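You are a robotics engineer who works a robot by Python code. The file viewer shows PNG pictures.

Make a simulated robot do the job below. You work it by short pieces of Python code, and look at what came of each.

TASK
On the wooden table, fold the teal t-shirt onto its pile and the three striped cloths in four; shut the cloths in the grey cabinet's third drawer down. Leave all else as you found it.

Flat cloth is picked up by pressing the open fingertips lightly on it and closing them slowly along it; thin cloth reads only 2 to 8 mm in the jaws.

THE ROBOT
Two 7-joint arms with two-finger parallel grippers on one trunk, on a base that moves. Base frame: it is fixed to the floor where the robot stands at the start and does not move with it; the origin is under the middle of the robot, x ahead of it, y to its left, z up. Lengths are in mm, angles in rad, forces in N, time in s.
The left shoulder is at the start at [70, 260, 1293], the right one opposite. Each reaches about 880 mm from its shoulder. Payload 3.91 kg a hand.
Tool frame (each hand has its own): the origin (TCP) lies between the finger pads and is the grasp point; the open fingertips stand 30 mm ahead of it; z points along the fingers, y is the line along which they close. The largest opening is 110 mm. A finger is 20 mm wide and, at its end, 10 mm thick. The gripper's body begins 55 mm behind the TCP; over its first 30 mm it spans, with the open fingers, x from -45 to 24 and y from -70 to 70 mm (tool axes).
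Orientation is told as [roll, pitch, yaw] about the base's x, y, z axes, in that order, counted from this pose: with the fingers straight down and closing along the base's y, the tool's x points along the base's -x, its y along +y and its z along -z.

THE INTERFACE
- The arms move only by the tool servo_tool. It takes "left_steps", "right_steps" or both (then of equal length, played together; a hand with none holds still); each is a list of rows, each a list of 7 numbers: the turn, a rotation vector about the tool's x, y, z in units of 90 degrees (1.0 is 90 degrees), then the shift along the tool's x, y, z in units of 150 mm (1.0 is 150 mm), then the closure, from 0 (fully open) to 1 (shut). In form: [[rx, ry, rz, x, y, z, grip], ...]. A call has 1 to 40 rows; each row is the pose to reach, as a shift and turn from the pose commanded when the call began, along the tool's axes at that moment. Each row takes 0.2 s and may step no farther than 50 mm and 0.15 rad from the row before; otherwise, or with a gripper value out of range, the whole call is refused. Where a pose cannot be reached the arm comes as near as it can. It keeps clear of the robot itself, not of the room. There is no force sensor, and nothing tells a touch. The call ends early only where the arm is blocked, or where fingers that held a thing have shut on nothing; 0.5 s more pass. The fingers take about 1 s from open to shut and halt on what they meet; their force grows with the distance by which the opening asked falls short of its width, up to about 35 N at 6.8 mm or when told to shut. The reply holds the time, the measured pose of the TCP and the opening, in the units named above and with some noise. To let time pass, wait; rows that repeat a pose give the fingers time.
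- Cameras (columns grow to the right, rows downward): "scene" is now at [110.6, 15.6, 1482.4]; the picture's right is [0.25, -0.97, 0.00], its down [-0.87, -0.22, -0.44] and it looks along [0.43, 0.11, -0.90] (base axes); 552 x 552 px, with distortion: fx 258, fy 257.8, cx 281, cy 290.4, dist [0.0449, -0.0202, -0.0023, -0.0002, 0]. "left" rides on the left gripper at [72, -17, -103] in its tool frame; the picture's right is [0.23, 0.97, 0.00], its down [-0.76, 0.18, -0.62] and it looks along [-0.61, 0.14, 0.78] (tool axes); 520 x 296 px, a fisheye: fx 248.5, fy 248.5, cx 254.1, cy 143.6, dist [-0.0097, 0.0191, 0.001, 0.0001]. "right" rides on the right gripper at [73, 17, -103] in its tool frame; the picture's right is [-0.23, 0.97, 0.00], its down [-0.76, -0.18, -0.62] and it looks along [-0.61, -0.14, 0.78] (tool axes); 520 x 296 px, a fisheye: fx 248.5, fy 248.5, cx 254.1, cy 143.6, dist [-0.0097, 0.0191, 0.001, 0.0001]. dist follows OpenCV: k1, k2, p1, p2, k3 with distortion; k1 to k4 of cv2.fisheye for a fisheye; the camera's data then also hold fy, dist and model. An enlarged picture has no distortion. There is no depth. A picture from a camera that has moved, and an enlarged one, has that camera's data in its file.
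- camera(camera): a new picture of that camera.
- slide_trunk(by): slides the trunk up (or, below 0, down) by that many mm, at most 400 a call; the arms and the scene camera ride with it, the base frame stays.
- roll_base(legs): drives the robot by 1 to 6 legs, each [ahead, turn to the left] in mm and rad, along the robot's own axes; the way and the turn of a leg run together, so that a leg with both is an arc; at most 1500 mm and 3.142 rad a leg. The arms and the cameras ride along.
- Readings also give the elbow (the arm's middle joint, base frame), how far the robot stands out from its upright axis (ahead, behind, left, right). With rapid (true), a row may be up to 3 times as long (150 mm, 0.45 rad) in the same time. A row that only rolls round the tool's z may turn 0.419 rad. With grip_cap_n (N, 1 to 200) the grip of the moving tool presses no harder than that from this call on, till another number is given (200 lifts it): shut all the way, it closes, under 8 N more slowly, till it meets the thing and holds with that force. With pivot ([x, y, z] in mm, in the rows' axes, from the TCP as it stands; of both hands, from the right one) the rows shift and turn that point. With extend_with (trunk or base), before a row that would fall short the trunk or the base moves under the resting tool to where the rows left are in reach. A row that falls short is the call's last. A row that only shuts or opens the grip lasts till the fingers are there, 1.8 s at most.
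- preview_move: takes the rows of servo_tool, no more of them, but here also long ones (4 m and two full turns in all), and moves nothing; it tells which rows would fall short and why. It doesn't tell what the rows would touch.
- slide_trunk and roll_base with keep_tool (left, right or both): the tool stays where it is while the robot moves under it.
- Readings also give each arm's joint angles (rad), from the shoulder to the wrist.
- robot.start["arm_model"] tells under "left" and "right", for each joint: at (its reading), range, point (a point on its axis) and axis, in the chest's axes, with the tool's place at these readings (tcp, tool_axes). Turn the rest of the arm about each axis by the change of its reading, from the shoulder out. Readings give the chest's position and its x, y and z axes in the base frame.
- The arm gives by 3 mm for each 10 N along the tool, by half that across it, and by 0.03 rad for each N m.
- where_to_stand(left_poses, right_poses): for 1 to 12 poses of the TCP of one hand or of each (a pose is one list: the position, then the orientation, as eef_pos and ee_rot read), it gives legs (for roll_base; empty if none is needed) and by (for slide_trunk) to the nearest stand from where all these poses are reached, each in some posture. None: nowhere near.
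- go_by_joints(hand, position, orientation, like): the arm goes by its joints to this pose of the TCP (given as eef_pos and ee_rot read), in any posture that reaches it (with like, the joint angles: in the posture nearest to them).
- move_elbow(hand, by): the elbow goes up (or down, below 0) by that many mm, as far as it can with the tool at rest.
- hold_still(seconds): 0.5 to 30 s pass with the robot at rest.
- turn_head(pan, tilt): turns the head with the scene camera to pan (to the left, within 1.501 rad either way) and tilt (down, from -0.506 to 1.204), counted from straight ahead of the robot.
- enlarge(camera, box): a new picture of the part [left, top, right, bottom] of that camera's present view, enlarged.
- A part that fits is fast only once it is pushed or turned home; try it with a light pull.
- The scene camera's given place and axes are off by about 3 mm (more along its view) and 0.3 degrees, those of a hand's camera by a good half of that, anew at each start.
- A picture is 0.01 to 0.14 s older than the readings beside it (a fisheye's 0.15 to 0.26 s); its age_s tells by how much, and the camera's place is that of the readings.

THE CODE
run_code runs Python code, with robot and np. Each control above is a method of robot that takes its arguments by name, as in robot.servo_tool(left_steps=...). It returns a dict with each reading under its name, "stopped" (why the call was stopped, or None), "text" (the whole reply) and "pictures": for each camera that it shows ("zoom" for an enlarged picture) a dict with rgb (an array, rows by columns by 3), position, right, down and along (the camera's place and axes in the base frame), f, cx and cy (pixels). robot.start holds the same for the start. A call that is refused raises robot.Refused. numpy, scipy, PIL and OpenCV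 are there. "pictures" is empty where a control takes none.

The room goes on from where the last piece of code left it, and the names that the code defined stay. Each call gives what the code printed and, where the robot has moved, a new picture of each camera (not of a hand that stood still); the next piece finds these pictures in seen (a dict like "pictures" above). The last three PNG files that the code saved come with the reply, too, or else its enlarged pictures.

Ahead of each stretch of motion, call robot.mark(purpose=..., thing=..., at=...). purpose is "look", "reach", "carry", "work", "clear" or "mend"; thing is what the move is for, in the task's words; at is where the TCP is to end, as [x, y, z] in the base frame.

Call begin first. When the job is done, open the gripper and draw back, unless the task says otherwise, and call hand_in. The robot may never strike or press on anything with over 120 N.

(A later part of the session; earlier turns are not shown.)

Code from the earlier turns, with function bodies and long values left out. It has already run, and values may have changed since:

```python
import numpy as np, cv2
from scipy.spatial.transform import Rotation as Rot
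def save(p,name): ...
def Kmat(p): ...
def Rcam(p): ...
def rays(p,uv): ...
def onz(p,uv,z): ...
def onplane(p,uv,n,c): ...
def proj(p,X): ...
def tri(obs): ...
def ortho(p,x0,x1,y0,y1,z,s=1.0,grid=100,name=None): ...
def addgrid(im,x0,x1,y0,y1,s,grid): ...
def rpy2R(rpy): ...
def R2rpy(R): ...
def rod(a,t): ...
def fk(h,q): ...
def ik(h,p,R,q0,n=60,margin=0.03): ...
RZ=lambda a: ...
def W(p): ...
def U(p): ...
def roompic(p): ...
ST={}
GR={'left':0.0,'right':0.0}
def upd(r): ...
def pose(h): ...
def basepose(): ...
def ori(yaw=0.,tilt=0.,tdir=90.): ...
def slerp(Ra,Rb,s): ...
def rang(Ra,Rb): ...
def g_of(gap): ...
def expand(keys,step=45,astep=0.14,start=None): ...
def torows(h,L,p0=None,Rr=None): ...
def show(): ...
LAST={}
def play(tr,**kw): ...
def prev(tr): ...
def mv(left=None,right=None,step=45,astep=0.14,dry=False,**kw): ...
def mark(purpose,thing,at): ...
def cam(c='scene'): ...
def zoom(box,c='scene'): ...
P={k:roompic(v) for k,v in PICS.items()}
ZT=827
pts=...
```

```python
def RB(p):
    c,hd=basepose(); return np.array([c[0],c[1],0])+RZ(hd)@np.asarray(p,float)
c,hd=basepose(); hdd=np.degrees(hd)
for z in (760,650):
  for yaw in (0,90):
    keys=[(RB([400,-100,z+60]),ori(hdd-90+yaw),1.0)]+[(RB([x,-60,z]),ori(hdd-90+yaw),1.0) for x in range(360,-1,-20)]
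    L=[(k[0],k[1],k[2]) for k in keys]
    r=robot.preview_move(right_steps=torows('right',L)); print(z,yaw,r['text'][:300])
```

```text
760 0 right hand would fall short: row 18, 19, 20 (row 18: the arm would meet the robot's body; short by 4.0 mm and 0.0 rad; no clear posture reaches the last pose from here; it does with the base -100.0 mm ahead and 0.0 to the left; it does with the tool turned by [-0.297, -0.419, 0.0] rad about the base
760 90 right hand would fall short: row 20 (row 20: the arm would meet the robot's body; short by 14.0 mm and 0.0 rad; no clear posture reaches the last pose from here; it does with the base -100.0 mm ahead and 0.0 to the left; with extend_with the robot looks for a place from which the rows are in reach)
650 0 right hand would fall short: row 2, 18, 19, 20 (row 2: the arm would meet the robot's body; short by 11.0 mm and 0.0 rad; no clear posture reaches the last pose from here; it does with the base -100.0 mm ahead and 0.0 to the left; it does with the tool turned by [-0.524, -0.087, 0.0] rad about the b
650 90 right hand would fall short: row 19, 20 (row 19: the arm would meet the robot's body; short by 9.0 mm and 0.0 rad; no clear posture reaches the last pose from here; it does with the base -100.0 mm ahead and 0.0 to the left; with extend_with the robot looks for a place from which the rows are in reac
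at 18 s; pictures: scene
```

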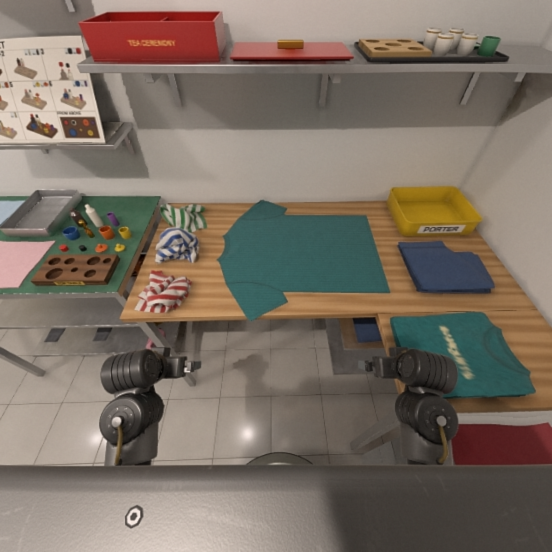

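```python
import re
def vprev(keys,stand,quiet=False):
    """keys: hand -> list of (pos,R); stand=(u,v,heading deg,trunk z)"""
    c,hd=basepose(); Rs=RZ(hd-np.radians(stand[2])); s=np.array([stand[0],stand[1],stand[3]])
    args={h+'_steps':torows(h,[(c+Rs@(np.array(k[0])-s),Rs@k[1],0.5) for k in keys[h]]) for h in keys}
    t=robot.preview_move(**args)['text']
    t=re.sub(r'; (another|no clear|with extend|it does)[^\n]*','',t).replace('would fall short','').replace('\n',' | ')
    if not quiet: print(stand,t[:420])
    return t
A0=np.array([-120.3,1107.3]); A1=np.array([578.9,1078.0]); ea=(A1-A0)/np.linalg.norm(A1-A0); eb=np.array([-ea[1],ea[0]])
def S(a,b,z): return np.r_[A0+ea*a+eb*b,z]
for k,v in pts.items():
    q=onz(P['z4'],[v],ZT+3)[0][:2]-A0; print(k,round(q@ea),round(q@eb))
def arc(a,b0,b1,h,n=6):
    return [S(a,(b0+b1)/2-(b1-b0)/2*np.cos(t),ZT+30+h*np.sin(t)) for t in np.linspace(0,np.pi,n+1)]
for yl,yr in ((-90,90),(90,-90)):
  for tl,tr_ in ((0,0),(25,-25)):
    print('yaw',yl,yr,'side tilt',tl,tr_)
    for st in ((140,480,90,1412),(140,520,90,1350),(140,560,90,1412)):
        L=[(p,ori(yl,tl,0)) for p in [S(200,-325,930)]+arc(200,-325,50,130)]
        R_=[(p,ori(yr,-tr_,180)) for p in [S(680,-225,930)]+arc(680,-225,-50,75)]
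        vprev({'left':L,'right':R_},st)
```

```text
hemN 699 -248
hemF 700 247
pitN 287 -249
pitF 288 247
slvN_in 308 -295
slvN_out 176 -381
slvF_in 306 300
slvF_out 172 373
shN 60 -209
shF 61 213
colN 0 -77
colF 0 77
yaw -90 90 side tilt 0 0
(140, 480, 90, 1412) left hand : row 4, 5, 8 (row 4: joint 6 at its end (1 is at the shoulder); short by 33.0 mm and 0.0 rad; the last pose is in reach with the trunk moved by -100.0 mm
(140, 520, 90, 1350) left hand : row 1, 2, 3, 4, 5, 6, 7 (row 1: the arm would meet the robot's body; short by 145.0 mm and 0.96 rad | right hand : row 1, 2, 3, 4, 5, 6, 7 (row 1: joint 6 at its end (1 is at the shoulder); short by 53.0 mm and 0.576 rad
(140, 560, 90, 1412) left hand : row 1, 3, 4, 5, 6 (row 1: the arm would meet the robot's body; short by 69.0 mm and 0.419 rad
yaw -90 90 side tilt 25 -25
(140, 480, 90, 1412) left hand : row 2, 5, 6, 7, 8 (row 2: the arm would meet the robot's body; short by 35.0 mm and 0.0 rad; the last pose is in reach with the trunk moved by -200.0 mm | right hand : row 1, 2, 3, 4, 5, 6 (row 1: the arm would meet the robot's body; short by 54.0 mm and 0.628 rad
(140, 520, 90, 1350) left hand : row 4, 5, 6, 7, 8 (row 4: joint 6 at its end (1 is at the shoulder); short by 69.0 mm and 0.0 rad | right hand : row 1, 2, 3, 4, 5, 6, 7, 8 (row 1: joint 6 at its end (1 is at the shoulder); short by 78.0 mm and 0.855 rad
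(140, 560, 90, 1412) left hand : row 2, 5, 6, 7, 8 (row 2: the arm would meet the robot's body; short by 24.0 mm and 0.0 rad | right hand : row 1, 2, 3, 4, 5, 6, 7, 8 (row 1: joint 6 at its end (1 is at the shoulder); short by 77.0 mm and 0.75 rad
yaw 90 -90 side tilt 0 0
(140, 480, 90, 1412) left hand : row 4, 5, 8 (row 4: joint 6 at its end (1 is at the shoulder); short by 33.0 mm and 0.0 rad; the last pose is in reach with the trunk moved by -100.0 mm
(140, 520, 90, 1350) left hand : row 1, 2, 3, 4, 5, 6, 7 (row 1: joint 6 at its end (1 is at the shoulder); short by 98.0 mm and 0.646 rad | right hand : row 1, 2, 3, 4, 5, 6, 7 (row 1: joint 6 at its end (1 is at the shoulder); short by 35.0 mm and 0.401 rad
(140, 560, 90, 1412) left hand : row 4, 5, 6 (row 4: joint 6 at its end (1 is at the shoulder); short by 37.0 mm and 0.0 rad
yaw 90 -90 side tilt 25 -25
(140, 480, 90, 1412) left hand : row 2, 5, 6, 7, 8 (row 2: the arm would meet the robot's body; short by 24.0 mm and 0.0 rad; the last pose is in reach with the trunk moved by -200.0 mm | right hand : row 1, 2, 3, 4, 5, 6, 7, 8 (row 1: the arm would meet the robot's body; short by 95.0 mm and 1.257 rad
(140, 520, 90, 1350) left hand : row 4, 5, 6, 7, 8 (row 4: joint 6 at its end (1 is at the shoulder); short by 69.0 mm and 0.0 rad | right hand : row 1, 2, 3, 4, 5, 6, 7, 8 (row 1: the arm would meet the robot's body; short by 113.0 mm and 1.361 rad
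(140, 560, 90, 1412) left hand : row 2, 5, 6, 7, 8 (row 2: the arm would meet the robot's body; short by 24.0 mm and 0.0 rad | right hand : row 1, 2, 3, 4, 5, 6, 7, 8 (row 1: the arm would meet the robot's body; short by 117.0 mm and 1.257 rad
at 18 s; pictures: scene
```

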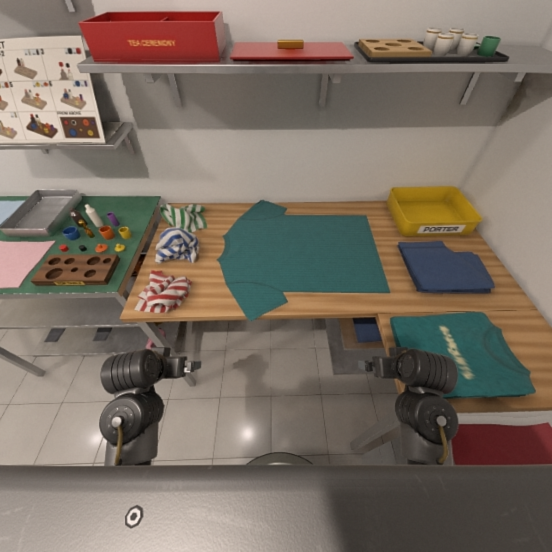

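```python
P['z7']=zoom([290,290,470,470]); save(P['z7'],'a.png')
def big(p,k=2): return cv2.resize(p['rgb'],None,fx=k,fy=k,interpolation=cv2.INTER_CUBIC)
save(np.vstack([big(P['l2']),big(P['r2'])]),'b.png')
save(np.vstack([big(P['l1']),big(P['r1'])]),'c.png')
```

```text
at 18 s; pictures: a.png, b.png, c.png
```

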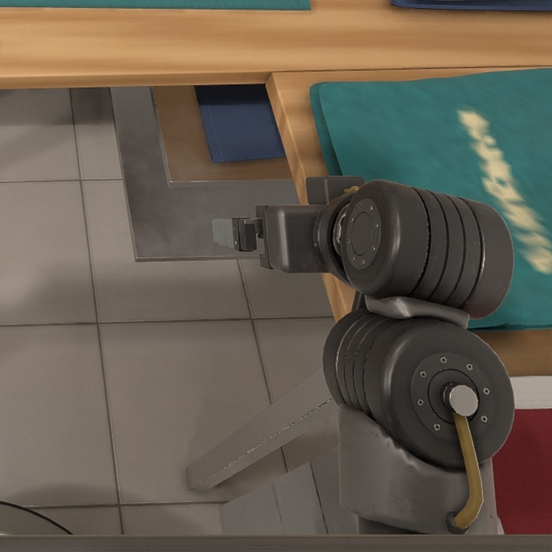

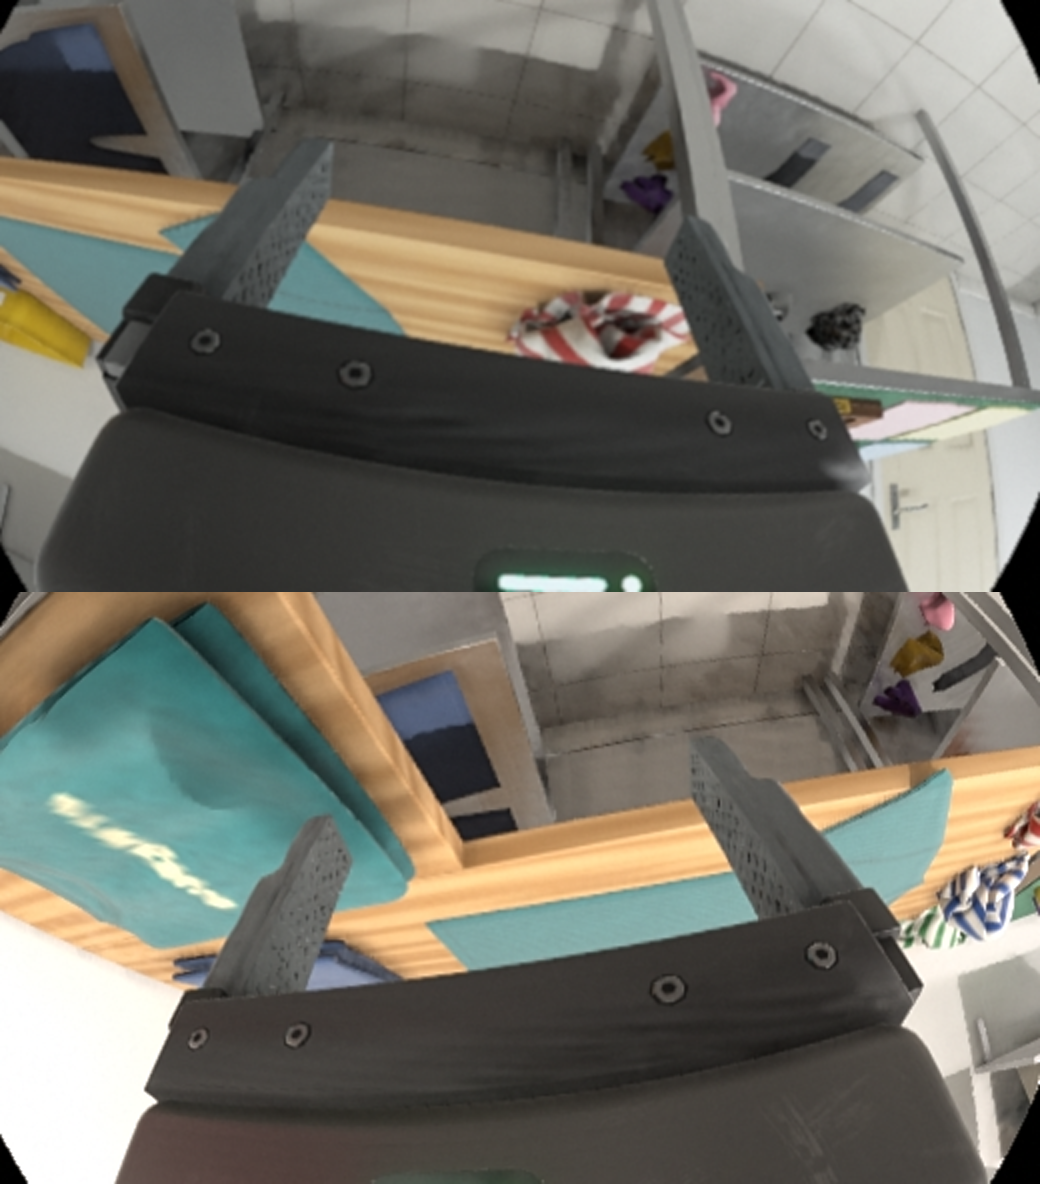

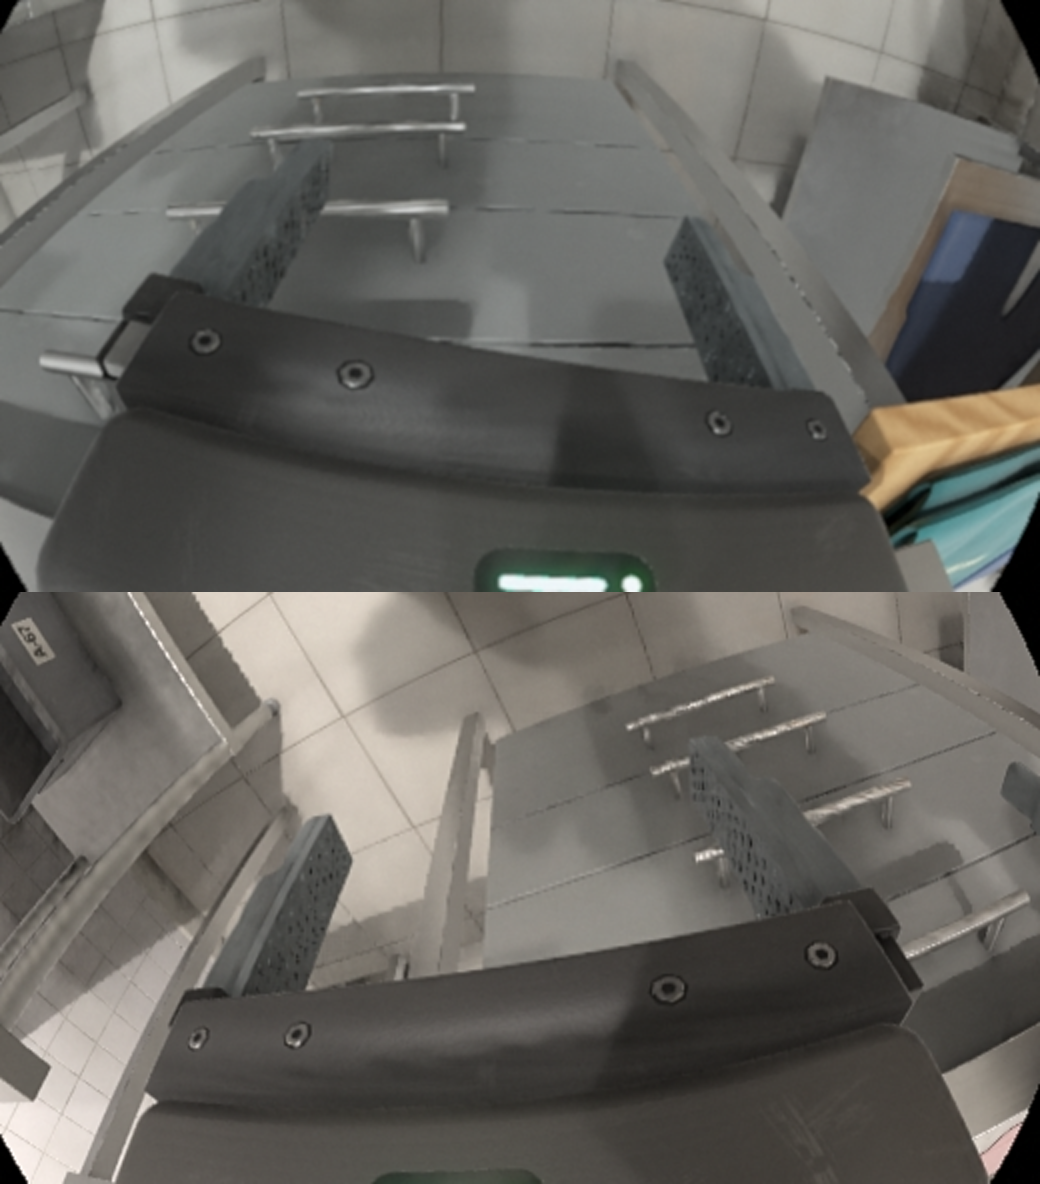

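```python
print('shelf corner',tri([(P['z7'],(135,261)),(P['l1'],(413,39))]))
print('crate corner',tri([(P['z7'],(169,182)),(P['l1'],(478,79)),(P['r2'],(248,24))]))
print('leg foot',onz(P['z7'],[(187,470),(195,492)],0))
print('left foot',onz(P['s6'],[(192,386),(212,343)],0))
for n,a,b,c_,d in [('4',(149,47),(314,68),(237,44),(386,44)),('3',(126,67),(326,90),(233,63),(412,62)),('2',(84,106),(348,133),(224,103),(455,96))]:
    print(n,tri([(P['l1'],a),(P['r1'],b)]),tri([(P['l1'],c_),(P['r1'],d)]))
```

```text
shelf corner (array([460.4, 786.1, 106.7]), [4.0, 4.0])
crate corner (array([456.1, 778.3, 461.7]), [3.6, 3.3, 0.8])
leg foot [[514.5 449.6   0. ]
 [522.1 416.2   0. ]]
left foot [[-399.1  775.8    0. ]
 [-318.9 1063.3    0. ]]
4 (array([479.9, -25.9, 399. ]), [0.2, 0.2]) (array([480.5, 170. , 395.7]), [0.8, 0.8])
3 (array([481.2, -26.5, 516. ]), [0.6, 0.6]) (array([480.3, 170.8, 518. ]), [1.2, 1.2])
2 (array([480.2, -26.6, 659.8]), [0.4, 0.4]) (array([478.1, 170.7, 663.2]), [2.6, 2.6])
at 18 s; pictures: none, as the robot has not moved
```

```python
mark('reach','teal t-shirt',[-140,950,960])
r=upd(robot.roll_base(legs=[[445,0.03]])); print(r['stopped']); 
upd(robot.turn_head(pan=0.0,tilt=1.1)); show()
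SH=np.degrees(np.arctan2(ea[1],ea[0]))
Rl=ori(90+SH); Rr=ori(90+SH)
kl=[(S(190,-320,ZT+30+50),Rl,g_of(40)),(S(190,-320,ZT+30+10),Rl,None)]
kr=[(S(680,-219,ZT+30+50),Rr,g_of(40)),(S(680,-219,ZT+30+10),Rr,None)]
mv(kl,kr,dry=True)
P['s7']=cam()
```

```text
None
t=21.9 base [ 134.6  550.7 1412.8] hd 90.3
 left [-146.9  938.4  961.1] z-axis [-0.0, 0.42, -0.91] close [-1.0, -0.01, -0.0] gap 109.9 elbow [ -95.2  567.  1038. ] q [-0.22, -0.09, 0.12, 2.22, 0.06, -1.55, -0.21]
 right [413.1 942.  960.6] z-axis [-0.0, 0.42, -0.91] close [-1.0, -0.01, -0.0] gap 109.9 elbow [ 362.6  570.  1038. ] q [-0.22, -0.09, 0.12, 2.21, 0.07, -1.55, -0.23]
13 rows: every row is in reach
at 22 s; pictures: scene, right, left
```

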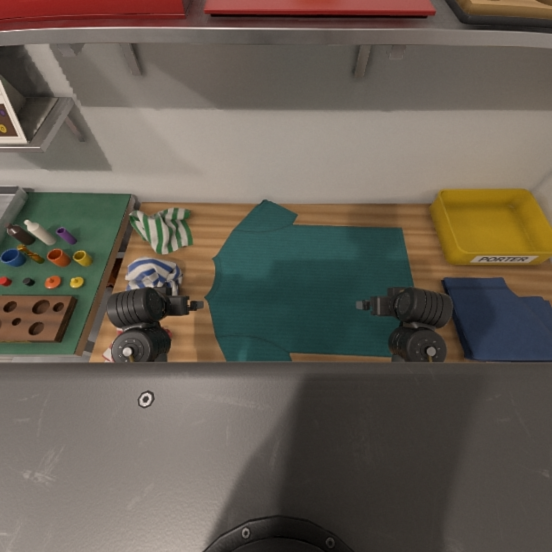

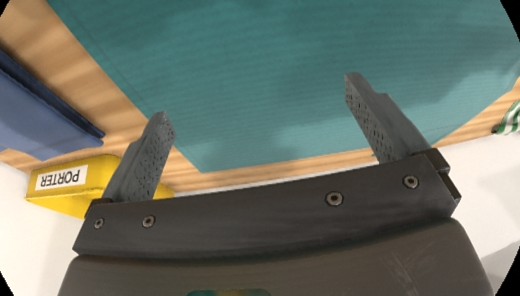

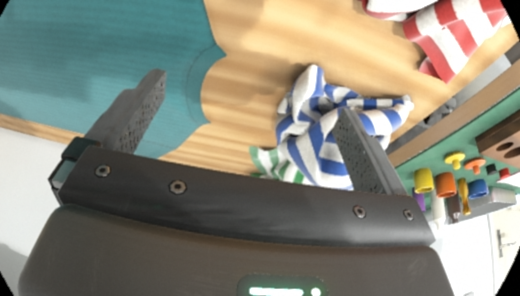

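```python
print(P['s7']['position'],P['s6']['position'])
upd(robot.turn_head(pan=0.0,tilt=0.85))
P['s8']=cam(); print(P['s8']['position'])
uv=proj(P['s8'],[S(350,0,ZT)])[0]; print(uv)
P['z8']=zoom([195,235,445,485]); save(P['z8'],'a.png')
ortho(P['z8'],-250,700,620,1560,ZT+2,s=1,name='b.png',grid=50);
```

```text
[ 134.1  663.7 1603.3] [ 133.8  230.  1617.3]
[ 134.   679.2 1621.1]
[309.9 354. ]
at 23 s; pictures: scene, a.png, b.png
```

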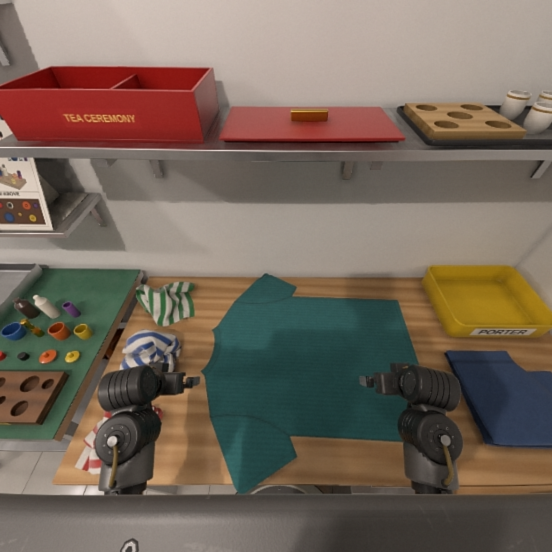

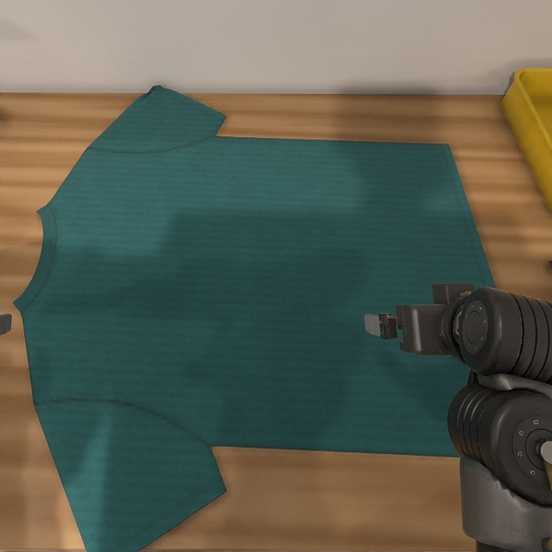

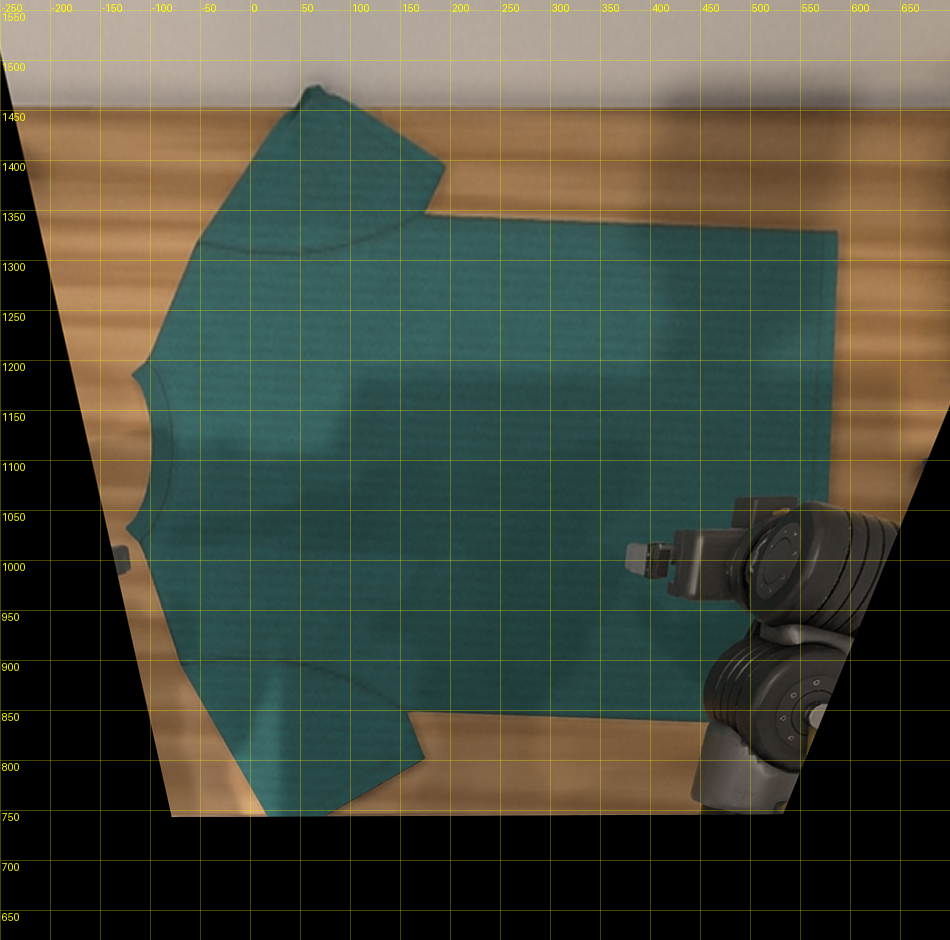

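```python
mark('reach','teal t-shirt',S(190,-320,ZT+30))
kl=[(S(190,-320,ZT+30+45),Rl,g_of(40)),(S(190,-320,ZT+30+7),Rl,None,2)]
kr=[(S(680,-219,ZT+30+45),Rr,g_of(40)),(S(680,-219,ZT+30+7),Rr,None,2)]
mv(kl,kr); show()
print(kl[-1][0],kr[-1][0])
```

```text
t=26.9 base [ 135.2  550.9 1412.9] hd 90.3
 left [ 56.2 779.4 864. ] z-axis [-0.0, -0.0, -1.0] close [-0.04, -1.0, 0.0] gap 39.9 elbow [-173.1  569.7 1039. ] q [-0.19, 0.18, -0.8, 1.98, -0.07, -1.72, 2.41]
 right [550.3 859.8 863.3] z-axis [-0.01, -0.0, -1.0] close [-0.04, -1.0, 0.0] gap 39.9 elbow [ 388.8  595.6 1034. ] q [-0.14, -0.06, 0.52, 1.88, 0.15, -1.74, -2.19]
[ 56.1 779.6 864. ] [549.9 860.  864. ]
at 27 s; pictures: scene, right, left
```

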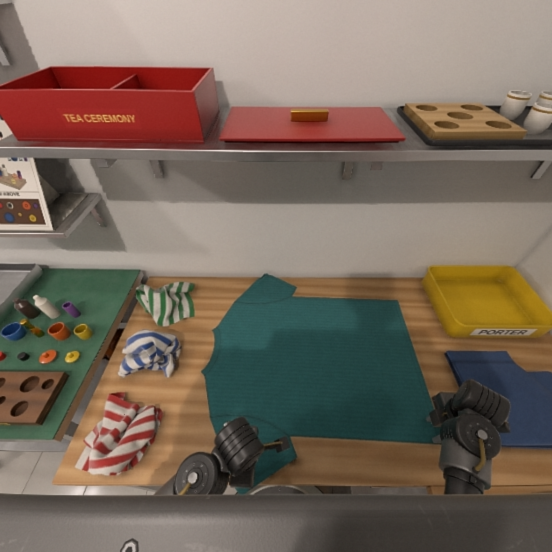

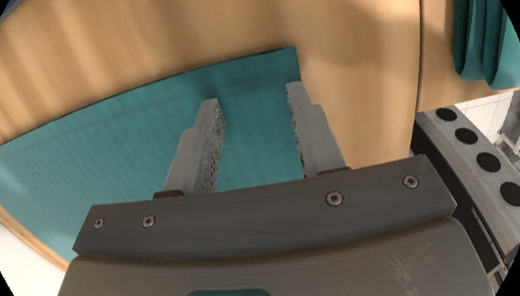

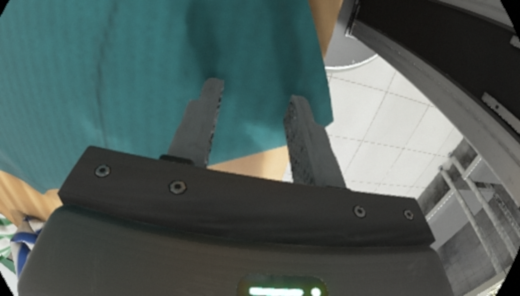

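```python
mark('reach','teal t-shirt',S(190,-320,ZT+28))
mv([(S(190,-320,ZT+27),Rl,None,2)],[(S(680,-219,ZT+27),Rr,None,2)]); show()
```

```text
t=27.6 base [ 134.6  551.  1412.9] hd 90.3
 left [ 55.6 779.5 854.2] z-axis [0.01, -0.0, -1.0] close [-0.04, -1.0, 0.0] gap 39.9 elbow [-172.4  567.5 1040. ] q [-0.2, 0.18, -0.79, 1.95, -0.07, -1.68, 2.4]
 right [549.8 859.9 855.1] z-axis [0.0, -0.0, -1.0] close [-0.04, -1.0, 0.0] gap 39.9 elbow [ 389.6  594.4 1034. ] q [-0.14, -0.05, 0.51, 1.86, 0.15, -1.71, -2.18]
at 28 s; pictures: scene, right, left
```

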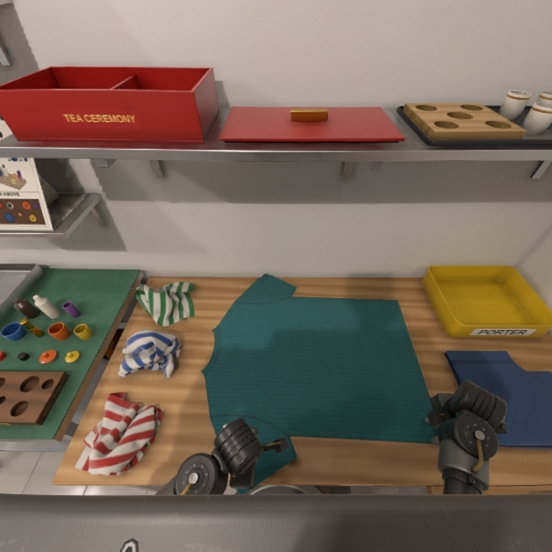

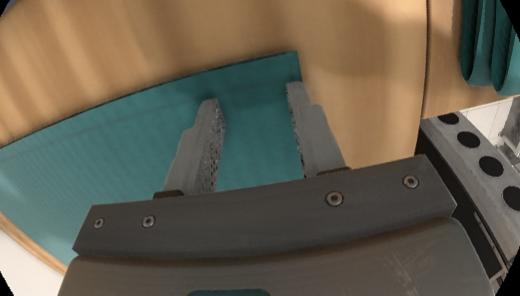

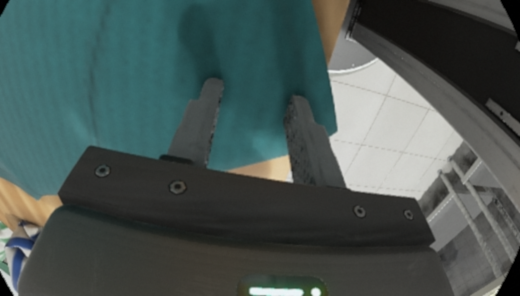

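```python
mot2=r'''
CMD={}
def cpose(h): return CMD[h] if h in CMD else pose(h)
def expand(keys,step=45,astep=0.14,start=None):
    hs=list(keys); cur={h:((*cpose(h),GR[h]) if start is None else start[h]) for h in hs}; out={h:[] for h in hs}
    for i in range(len(keys[hs[0]])):
        n=1; nx={}
        for h in hs:
            k=keys[h][i]
            if k is None: k=(None,None,None)
            p=cur[h][0] if k[0] is None else np.array(k[0],float); R=cur[h][1] if k[1] is None else k[1]; g=cur[h][2] if k[2] is None else k[2]
            nx[h]=(p,R,g)
            n=max(n,int(np.ceil(np.linalg.norm(p-cur[h][0])/step-1e-6)),int(np.ceil(rang(cur[h][1],R)/astep-1e-6)),k[3] if len(k)>3 else 1)
        for h in hs:
            a=cur[h]; b=nx[h]
            for j in range(1,n+1):
                s=j/n; out[h].append((a[0]+(b[0]-a[0])*s,slerp(a[1],b[1],s),a[2]+(b[2]-a[2])*s))
        cur=nx
    return out
def torows(h,L,p0=None,Rr=None):
    if p0 is None: p0,Rr=cpose(h)
    return [[*map(float,Rot.from_matrix(Rr.T@R).as_rotvec()/(np.pi/2)),*map(float,Rr.T@(p-p0)/150),float(np.clip(g,0,1))] for p,R,g in L]
def play(tr,**kw):
    n=len(next(iter(tr.values())))
    for a in range(0,n,40):
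        args={h+'_steps':torows(h,tr[h][a:a+40]) for h in tr}
        r=upd(robot.servo_tool(**args,**kw)); LAST['r']=r
        bad=False
        for h in tr:
            k=tr[h][a:a+40][-1]; GR[h]=k[2]; CMD[h]=(k[0],k[1])
            e=pose(h)[0]-k[0]; ea_=rang(pose(h)[1],k[1])
            if np.linalg.norm(e)>2.0 or ea_>0.03: print('off',h,e,round(ea_,3))
            if np.linalg.norm(e)>9 or ea_>0.08: CMD.pop(h); bad=True
        extra=[l for l in r['text'].split('\n') if not re.match(r'(time|left_|right_|trunk travel|robot x|stands out|chest|head pan)',l)]
        if extra: print(extra)
        if r['stopped'] or bad:
            print('STOPPED',r['stopped']); CMD.clear(); return False
    return True
def roll(legs,**kw):
    r=upd(robot.roll_base(legs=[[float(a),float(b)] for a,b in legs],**kw)); CMD.clear()
    if r['stopped']: print('STOPPED',r['stopped'])
    return r
def trunk(z,**kw):
    r=upd(robot.slide_trunk(by=float(z-ST['chest position'][2]),**kw)); CMD.clear()
    if r['stopped']: print('STOPPED',r['stopped'])
    return r
'''
exec(mot2)
CMD['left']=(S(190,-320,ZT+27),Rl); CMD['right']=(S(680,-219,ZT+27),Rr)
mv([(S(190,-320,ZT+24),Rl,None)],[(S(680,-219,ZT+25),Rr,None)]); show()
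```

```text
["left joints allow a turn about the tool's z of: [4.014, -1.222]", "right joints allow a turn about the tool's z of: [5.76, -1.571]"]
t=28.2 base [ 134.5  550.7 1413. ] hd 90.3
 left [ 55.7 779.5 852.5] z-axis [0.01, -0.0, -1.0] close [-0.04, -1.0, 0.0] gap 39.9 elbow [-173.4  567.7 1040. ] q [-0.2, 0.18, -0.79, 1.95, -0.07, -1.68, 2.4]
 right [549.8 859.9 853.2] z-axis [0.0, -0.0, -1.0] close [-0.04, -1.0, 0.0] gap 39.9 elbow [ 388.6  594.6 1034. ] q [-0.14, -0.06, 0.51, 1.85, 0.15, -1.7, -2.18]
at 28 s; pictures: scene
```

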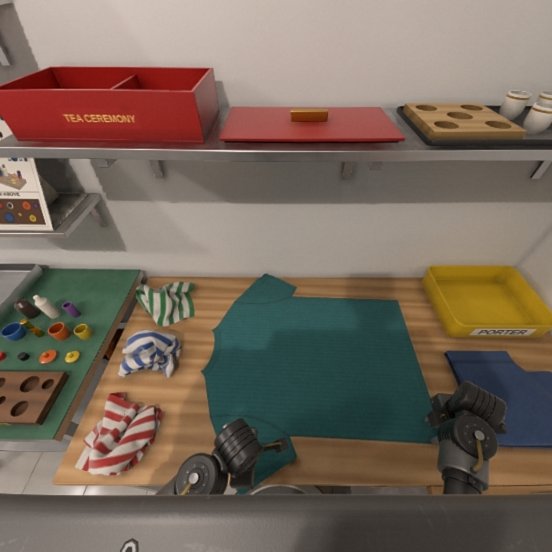

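```python
zr=zoom([180,20,360,200],'right'); zl=zoom([170,20,350,200],'left'); save(zr,'a.png'); save(zl,'b.png')
P['z9']=zoom([380,390,470,480]); save(P['z9'],'c.png')
for h,z in (('right',zr),('left',zl)):
    p,R=pose(h); print(h,proj(z,[p+R@np.array([x,y,30]) for y in (-20,20) for x in (-10,10)]))
```

```text
right [[146.5 308.3]
 [122.1 239.3]
 [301.7 277.4]
 [289.7 203. ]]
left [[148.8 280.6]
 [160.8 206.6]
 [304.2 311. ]
 [328.4 242.4]]
at 28 s; pictures: a.png, b.png, c.png
```

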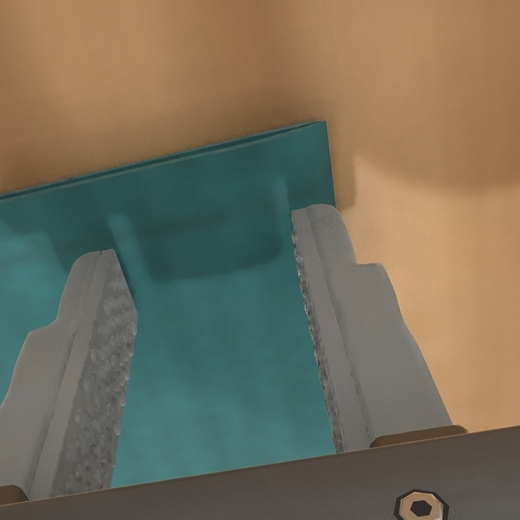

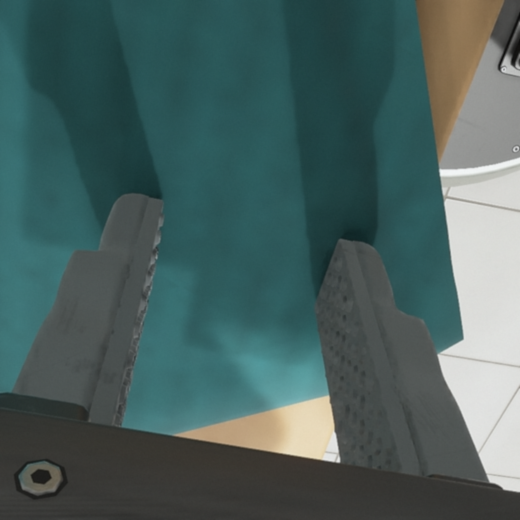

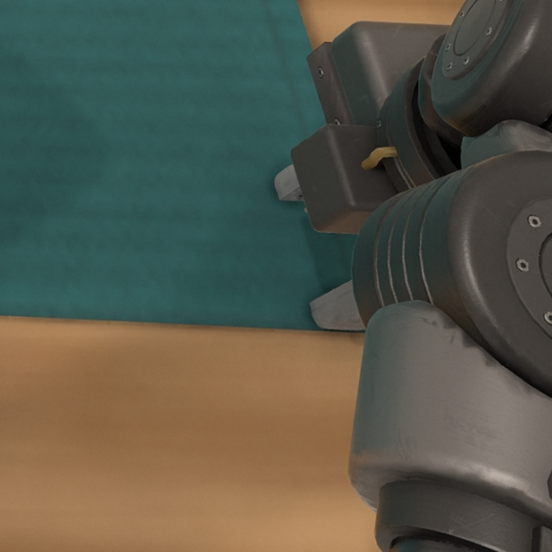

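```python
mark('work','teal t-shirt',S(190,-302,ZT+24))
mv([(S(190,-302,ZT+23.5),Rl,1.0,8),(None,None,1.0,2)],[(S(680,-201,ZT+23.5),Rr,1.0,8),(None,None,1.0,2)]); show()
zr=zoom([180,20,360,200],'right'); zl=zoom([170,20,350,200],'left'); save(np.hstack([zl['rgb'],zr['rgb']]),'a.png')
```

```text
off right [-0.1 -1.   2.1] 0.006
["left joints allow a turn about the tool's z of: [3.665, -1.396]", "right joints allow a turn about the tool's z of: [5.934, -1.745]"]
t=30.4 base [ 134.4  550.  1412.9] hd 90.3
 left [ 56.9 797.1 852.4] z-axis [0.01, 0.0, -1.0] close [-0.04, -1.0, -0.0] gap 4.5 elbow [-161.9  574.7 1038. ] q [-0.18, 0.15, -0.75, 1.92, -0.06, -1.68, 2.35]
 right [550.6 877.  852.6] z-axis [0.0, 0.0, -1.0] close [-0.04, -1.0, -0.0] gap 5.2 elbow [ 395.2  607.6 1034. ] q [-0.11, -0.04, 0.49, 1.81, 0.14, -1.7, -2.16]
at 31 s; pictures: scene, right, left, a.png
```

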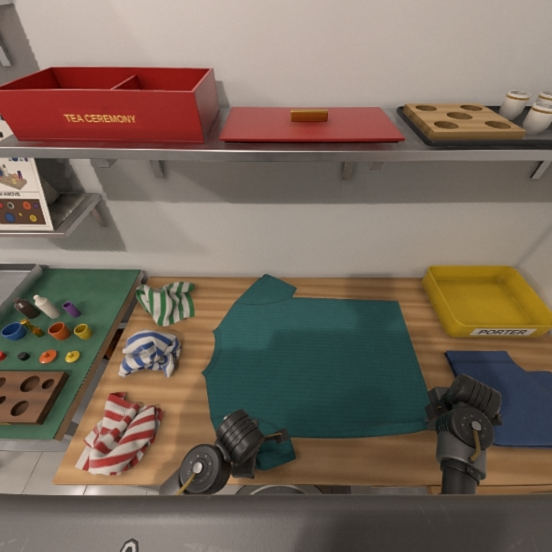

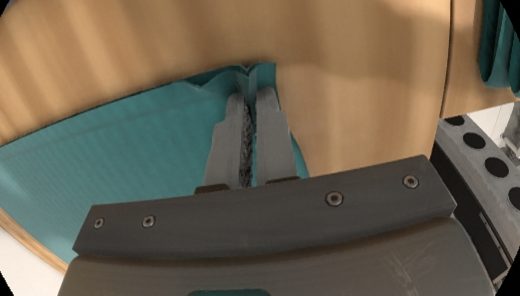

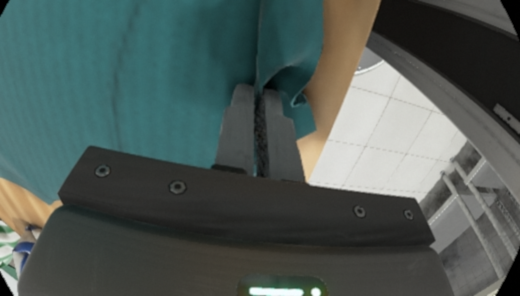

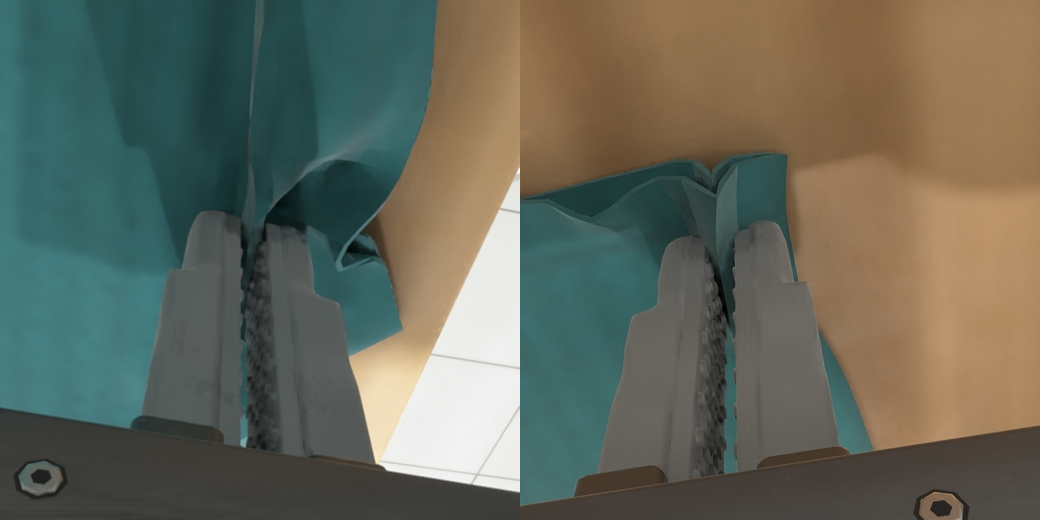

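```python
ZT=823; ZC=853   # table top, TCP height at touch
def foldarc(p0,p1,h,Rf,n=10):
    p0=np.array(p0,float); p1=np.array(p1,float); out=[]
    for t in np.linspace(0,np.pi,n+1)[1:]:
        s=(1-np.cos(t))/2; p=p0+(p1-p0)*s; p[2]+=h*np.sin(t)
        out.append((p,Rf(t),None))
    return out
for tl in (15,22,28):
    kl=foldarc(S(190,-302,ZC),S(188,19,ZC+10),135,lambda t:ori(90+SH,tl*np.sin(t)+6*t/np.pi,90),12)
    kr=foldarc(S(680,-201,ZC),S(681,-82,ZC+10),50,lambda t:Rr,12)
    mv(kl,kr,dry=True)
```

```text
12 rows: every row is in reach
12 rows: every row is in reach
12 rows: every row is in reach
at 31 s; pictures: scene
```

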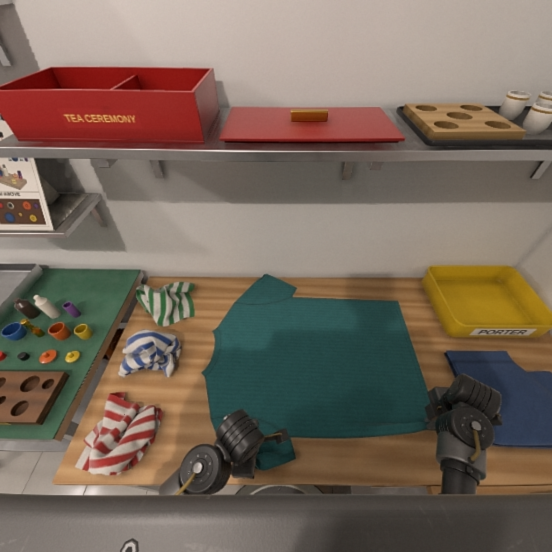

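```python
def T(tip,R,g=None,n=1): return (np.array(tip,float)-30*R[:,2],R,g,n)
def foldarc(p0,p1,h,Rf,n=10):
    p0=np.array(p0,float); p1=np.array(p1,float); out=[]
    for t in np.linspace(0,np.pi,n+1)[1:]:
        s=(1-np.cos(t))/2; p=p0+(p1-p0)*s; p[2]+=h*np.sin(t)
        out.append(T(p,Rf(t)))
    return out
kl=foldarc(S(190,-302,ZT),S(188,19,ZT+10),135,lambda t:ori(90+SH,15*np.sin(t),90),14)
kr=foldarc(S(680,-201,ZT),S(681,-82,ZT+10),50,lambda t:Rr,14)
r=mv(kl,kr,dry=True)
if 'every row' in r['text']:
    mark('work','teal t-shirt',kl[-1][0])
    mv(kl[:11],kr[:11]); show()
    z=zoom([195,255,455,495]); save(z,'a.png')
```

```text
14 rows: every row is in reach
["left joints allow a turn about the tool's z of: [1.396, -2.094]", "right joints allow a turn about the tool's z of: [1.571, -1.92]"]
t=33.9 base [ 134.8  551.  1412.6] hd 90.3
 left [  65.5 1078.9  945.6] z-axis [0.0, 0.16, -0.99] close [-0.04, -0.99, -0.16] gap 4.2 elbow [ -74.4  776.8 1071. ] q [0.36, -0.1, -0.45, 1.51, -0.03, -1.72, 2.01]
 right [555.  983.7 894.1] z-axis [0.0, 0.0, -1.0] close [-0.04, -1.0, -0.0] gap 5.2 elbow [ 435.   698.7 1043. ] q [0.13, 0.08, 0.37, 1.66, 0.11, -1.8, -2.02]
at 34 s; pictures: scene, right, left, a.png
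```

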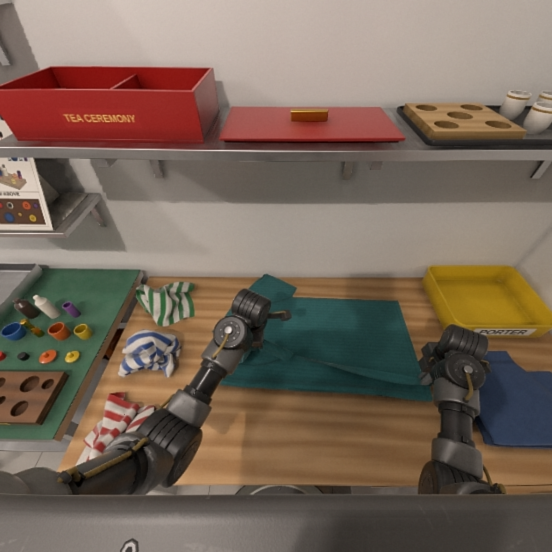

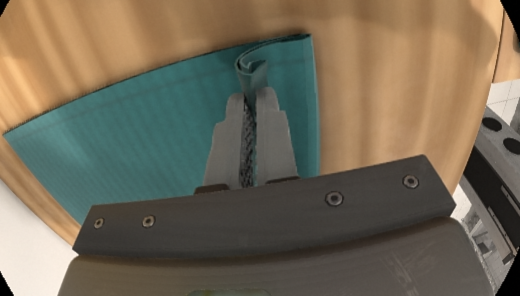

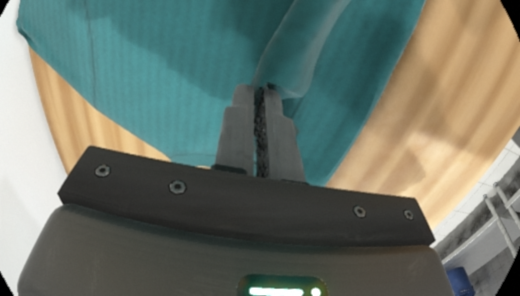

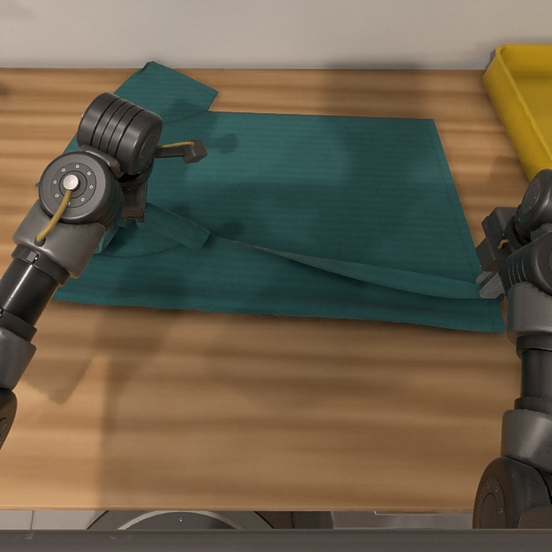

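```python
mv(kl[11:],kr[11:])
P['z10']=zoom([195,255,455,495]); ortho(P['z10'],-250,700,760,1500,ZT+4,s=1,name='a.png',grid=50)
zr=zoom([150,0,370,200],'right'); zl=zoom([150,0,370,200],'left'); save(np.hstack([zl['rgb'],zr['rgb']]),'b.png'); show()
```

```text
["left joints allow a turn about the tool's z of: [6.283, -0.349]", "right joints allow a turn about the tool's z of: [5.934, -2.094]"]
t=36.0 base [ 134.7  551.  1412.6] hd 90.3
 left [  67.8 1118.2  863.9] z-axis [0.0, -0.0, -1.0] close [-0.04, -1.0, 0.0] gap 4.2 elbow [ -44.3  833.2 1109. ] q [0.53, -0.2, -0.32, 0.93, -0.02, -1.49, 1.92]
 right [555.4 997.  864.1] z-axis [0.0, 0.0, -1.0] close [-0.04, -1.0, -0.0] gap 5.2 elbow [ 434.1  710.1 1045. ] q [0.16, 0.08, 0.37, 1.52, 0.11, -1.7, -2.01]
at 36 s; pictures: scene, right, left, a.png, b.png
```

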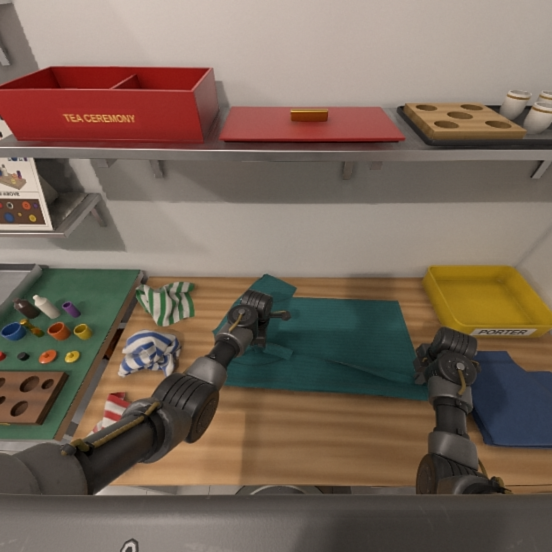

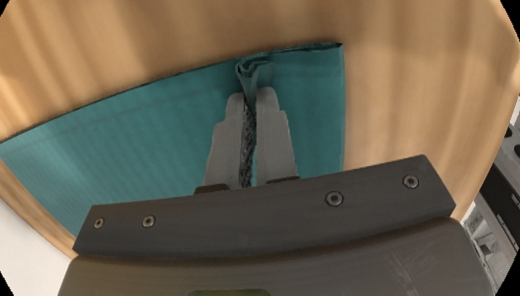

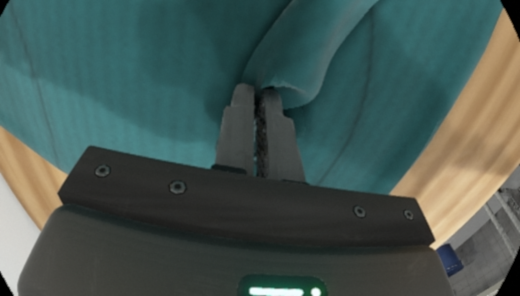

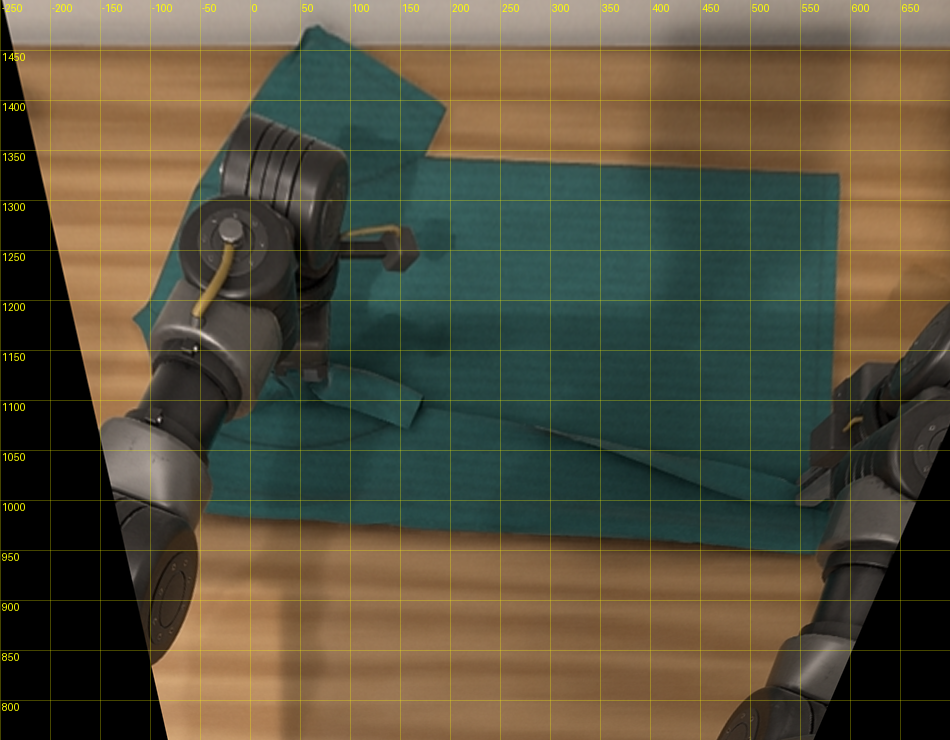

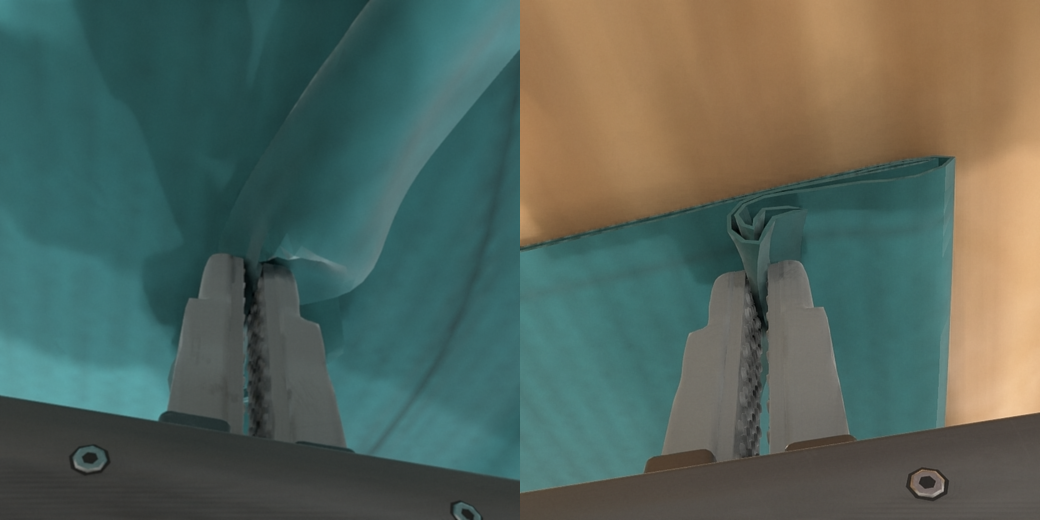

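```python
mark('work','teal t-shirt',S(188,75,ZC+10))
kl=[T(S(188,36,ZT+10),Rl,g_of(40),3),T(S(188,85,ZT+13),ori(90+SH,10,90),g_of(40),3)]
kr=[T(S(681,-65,ZT+10),Rr,g_of(40),3),T(S(681,-20,ZT+9),Rr,g_of(40),3)]
r=mv(kl,kr,dry=True)
if 'every row' in r['text']:
    mv(kl,kr)
    P['z10']=zoom([195,255,455,495]); ortho(P['z10'],-250,700,760,1500,ZT+4,s=1,name='a.png',grid=50)
    zr=zoom([150,0,370,200],'right'); zl=zoom([150,0,370,200],'left'); save(np.hstack([zl['rgb'],zr['rgb']]),'b.png'); show()
```

```text
6 rows: every row is in reach
["left joints allow a turn about the tool's z of: [6.109, -0.524]", "right joints allow a turn about the tool's z of: [6.283, -2.967]"]
t=37.8 base [ 134.8  550.7 1412.6] hd 90.3
 left [  69.9 1178.1  866.4] z-axis [0.0, 0.18, -0.98] close [-0.04, -0.98, -0.18] gap 39.5 elbow [ -41.2  865.1 1136. ] q [0.65, -0.2, -0.36, 0.73, 0.02, -1.23, 1.92]
 right [ 558.5 1058.9  863.8] z-axis [0.0, 0.0, -1.0] close [-0.04, -1.0, -0.0] gap 40.6 elbow [ 448.2  767.5 1066. ] q [0.32, 0.12, 0.32, 1.29, 0.09, -1.63, -1.96]
at 38 s; pictures: scene, right, left, a.png, b.png
```

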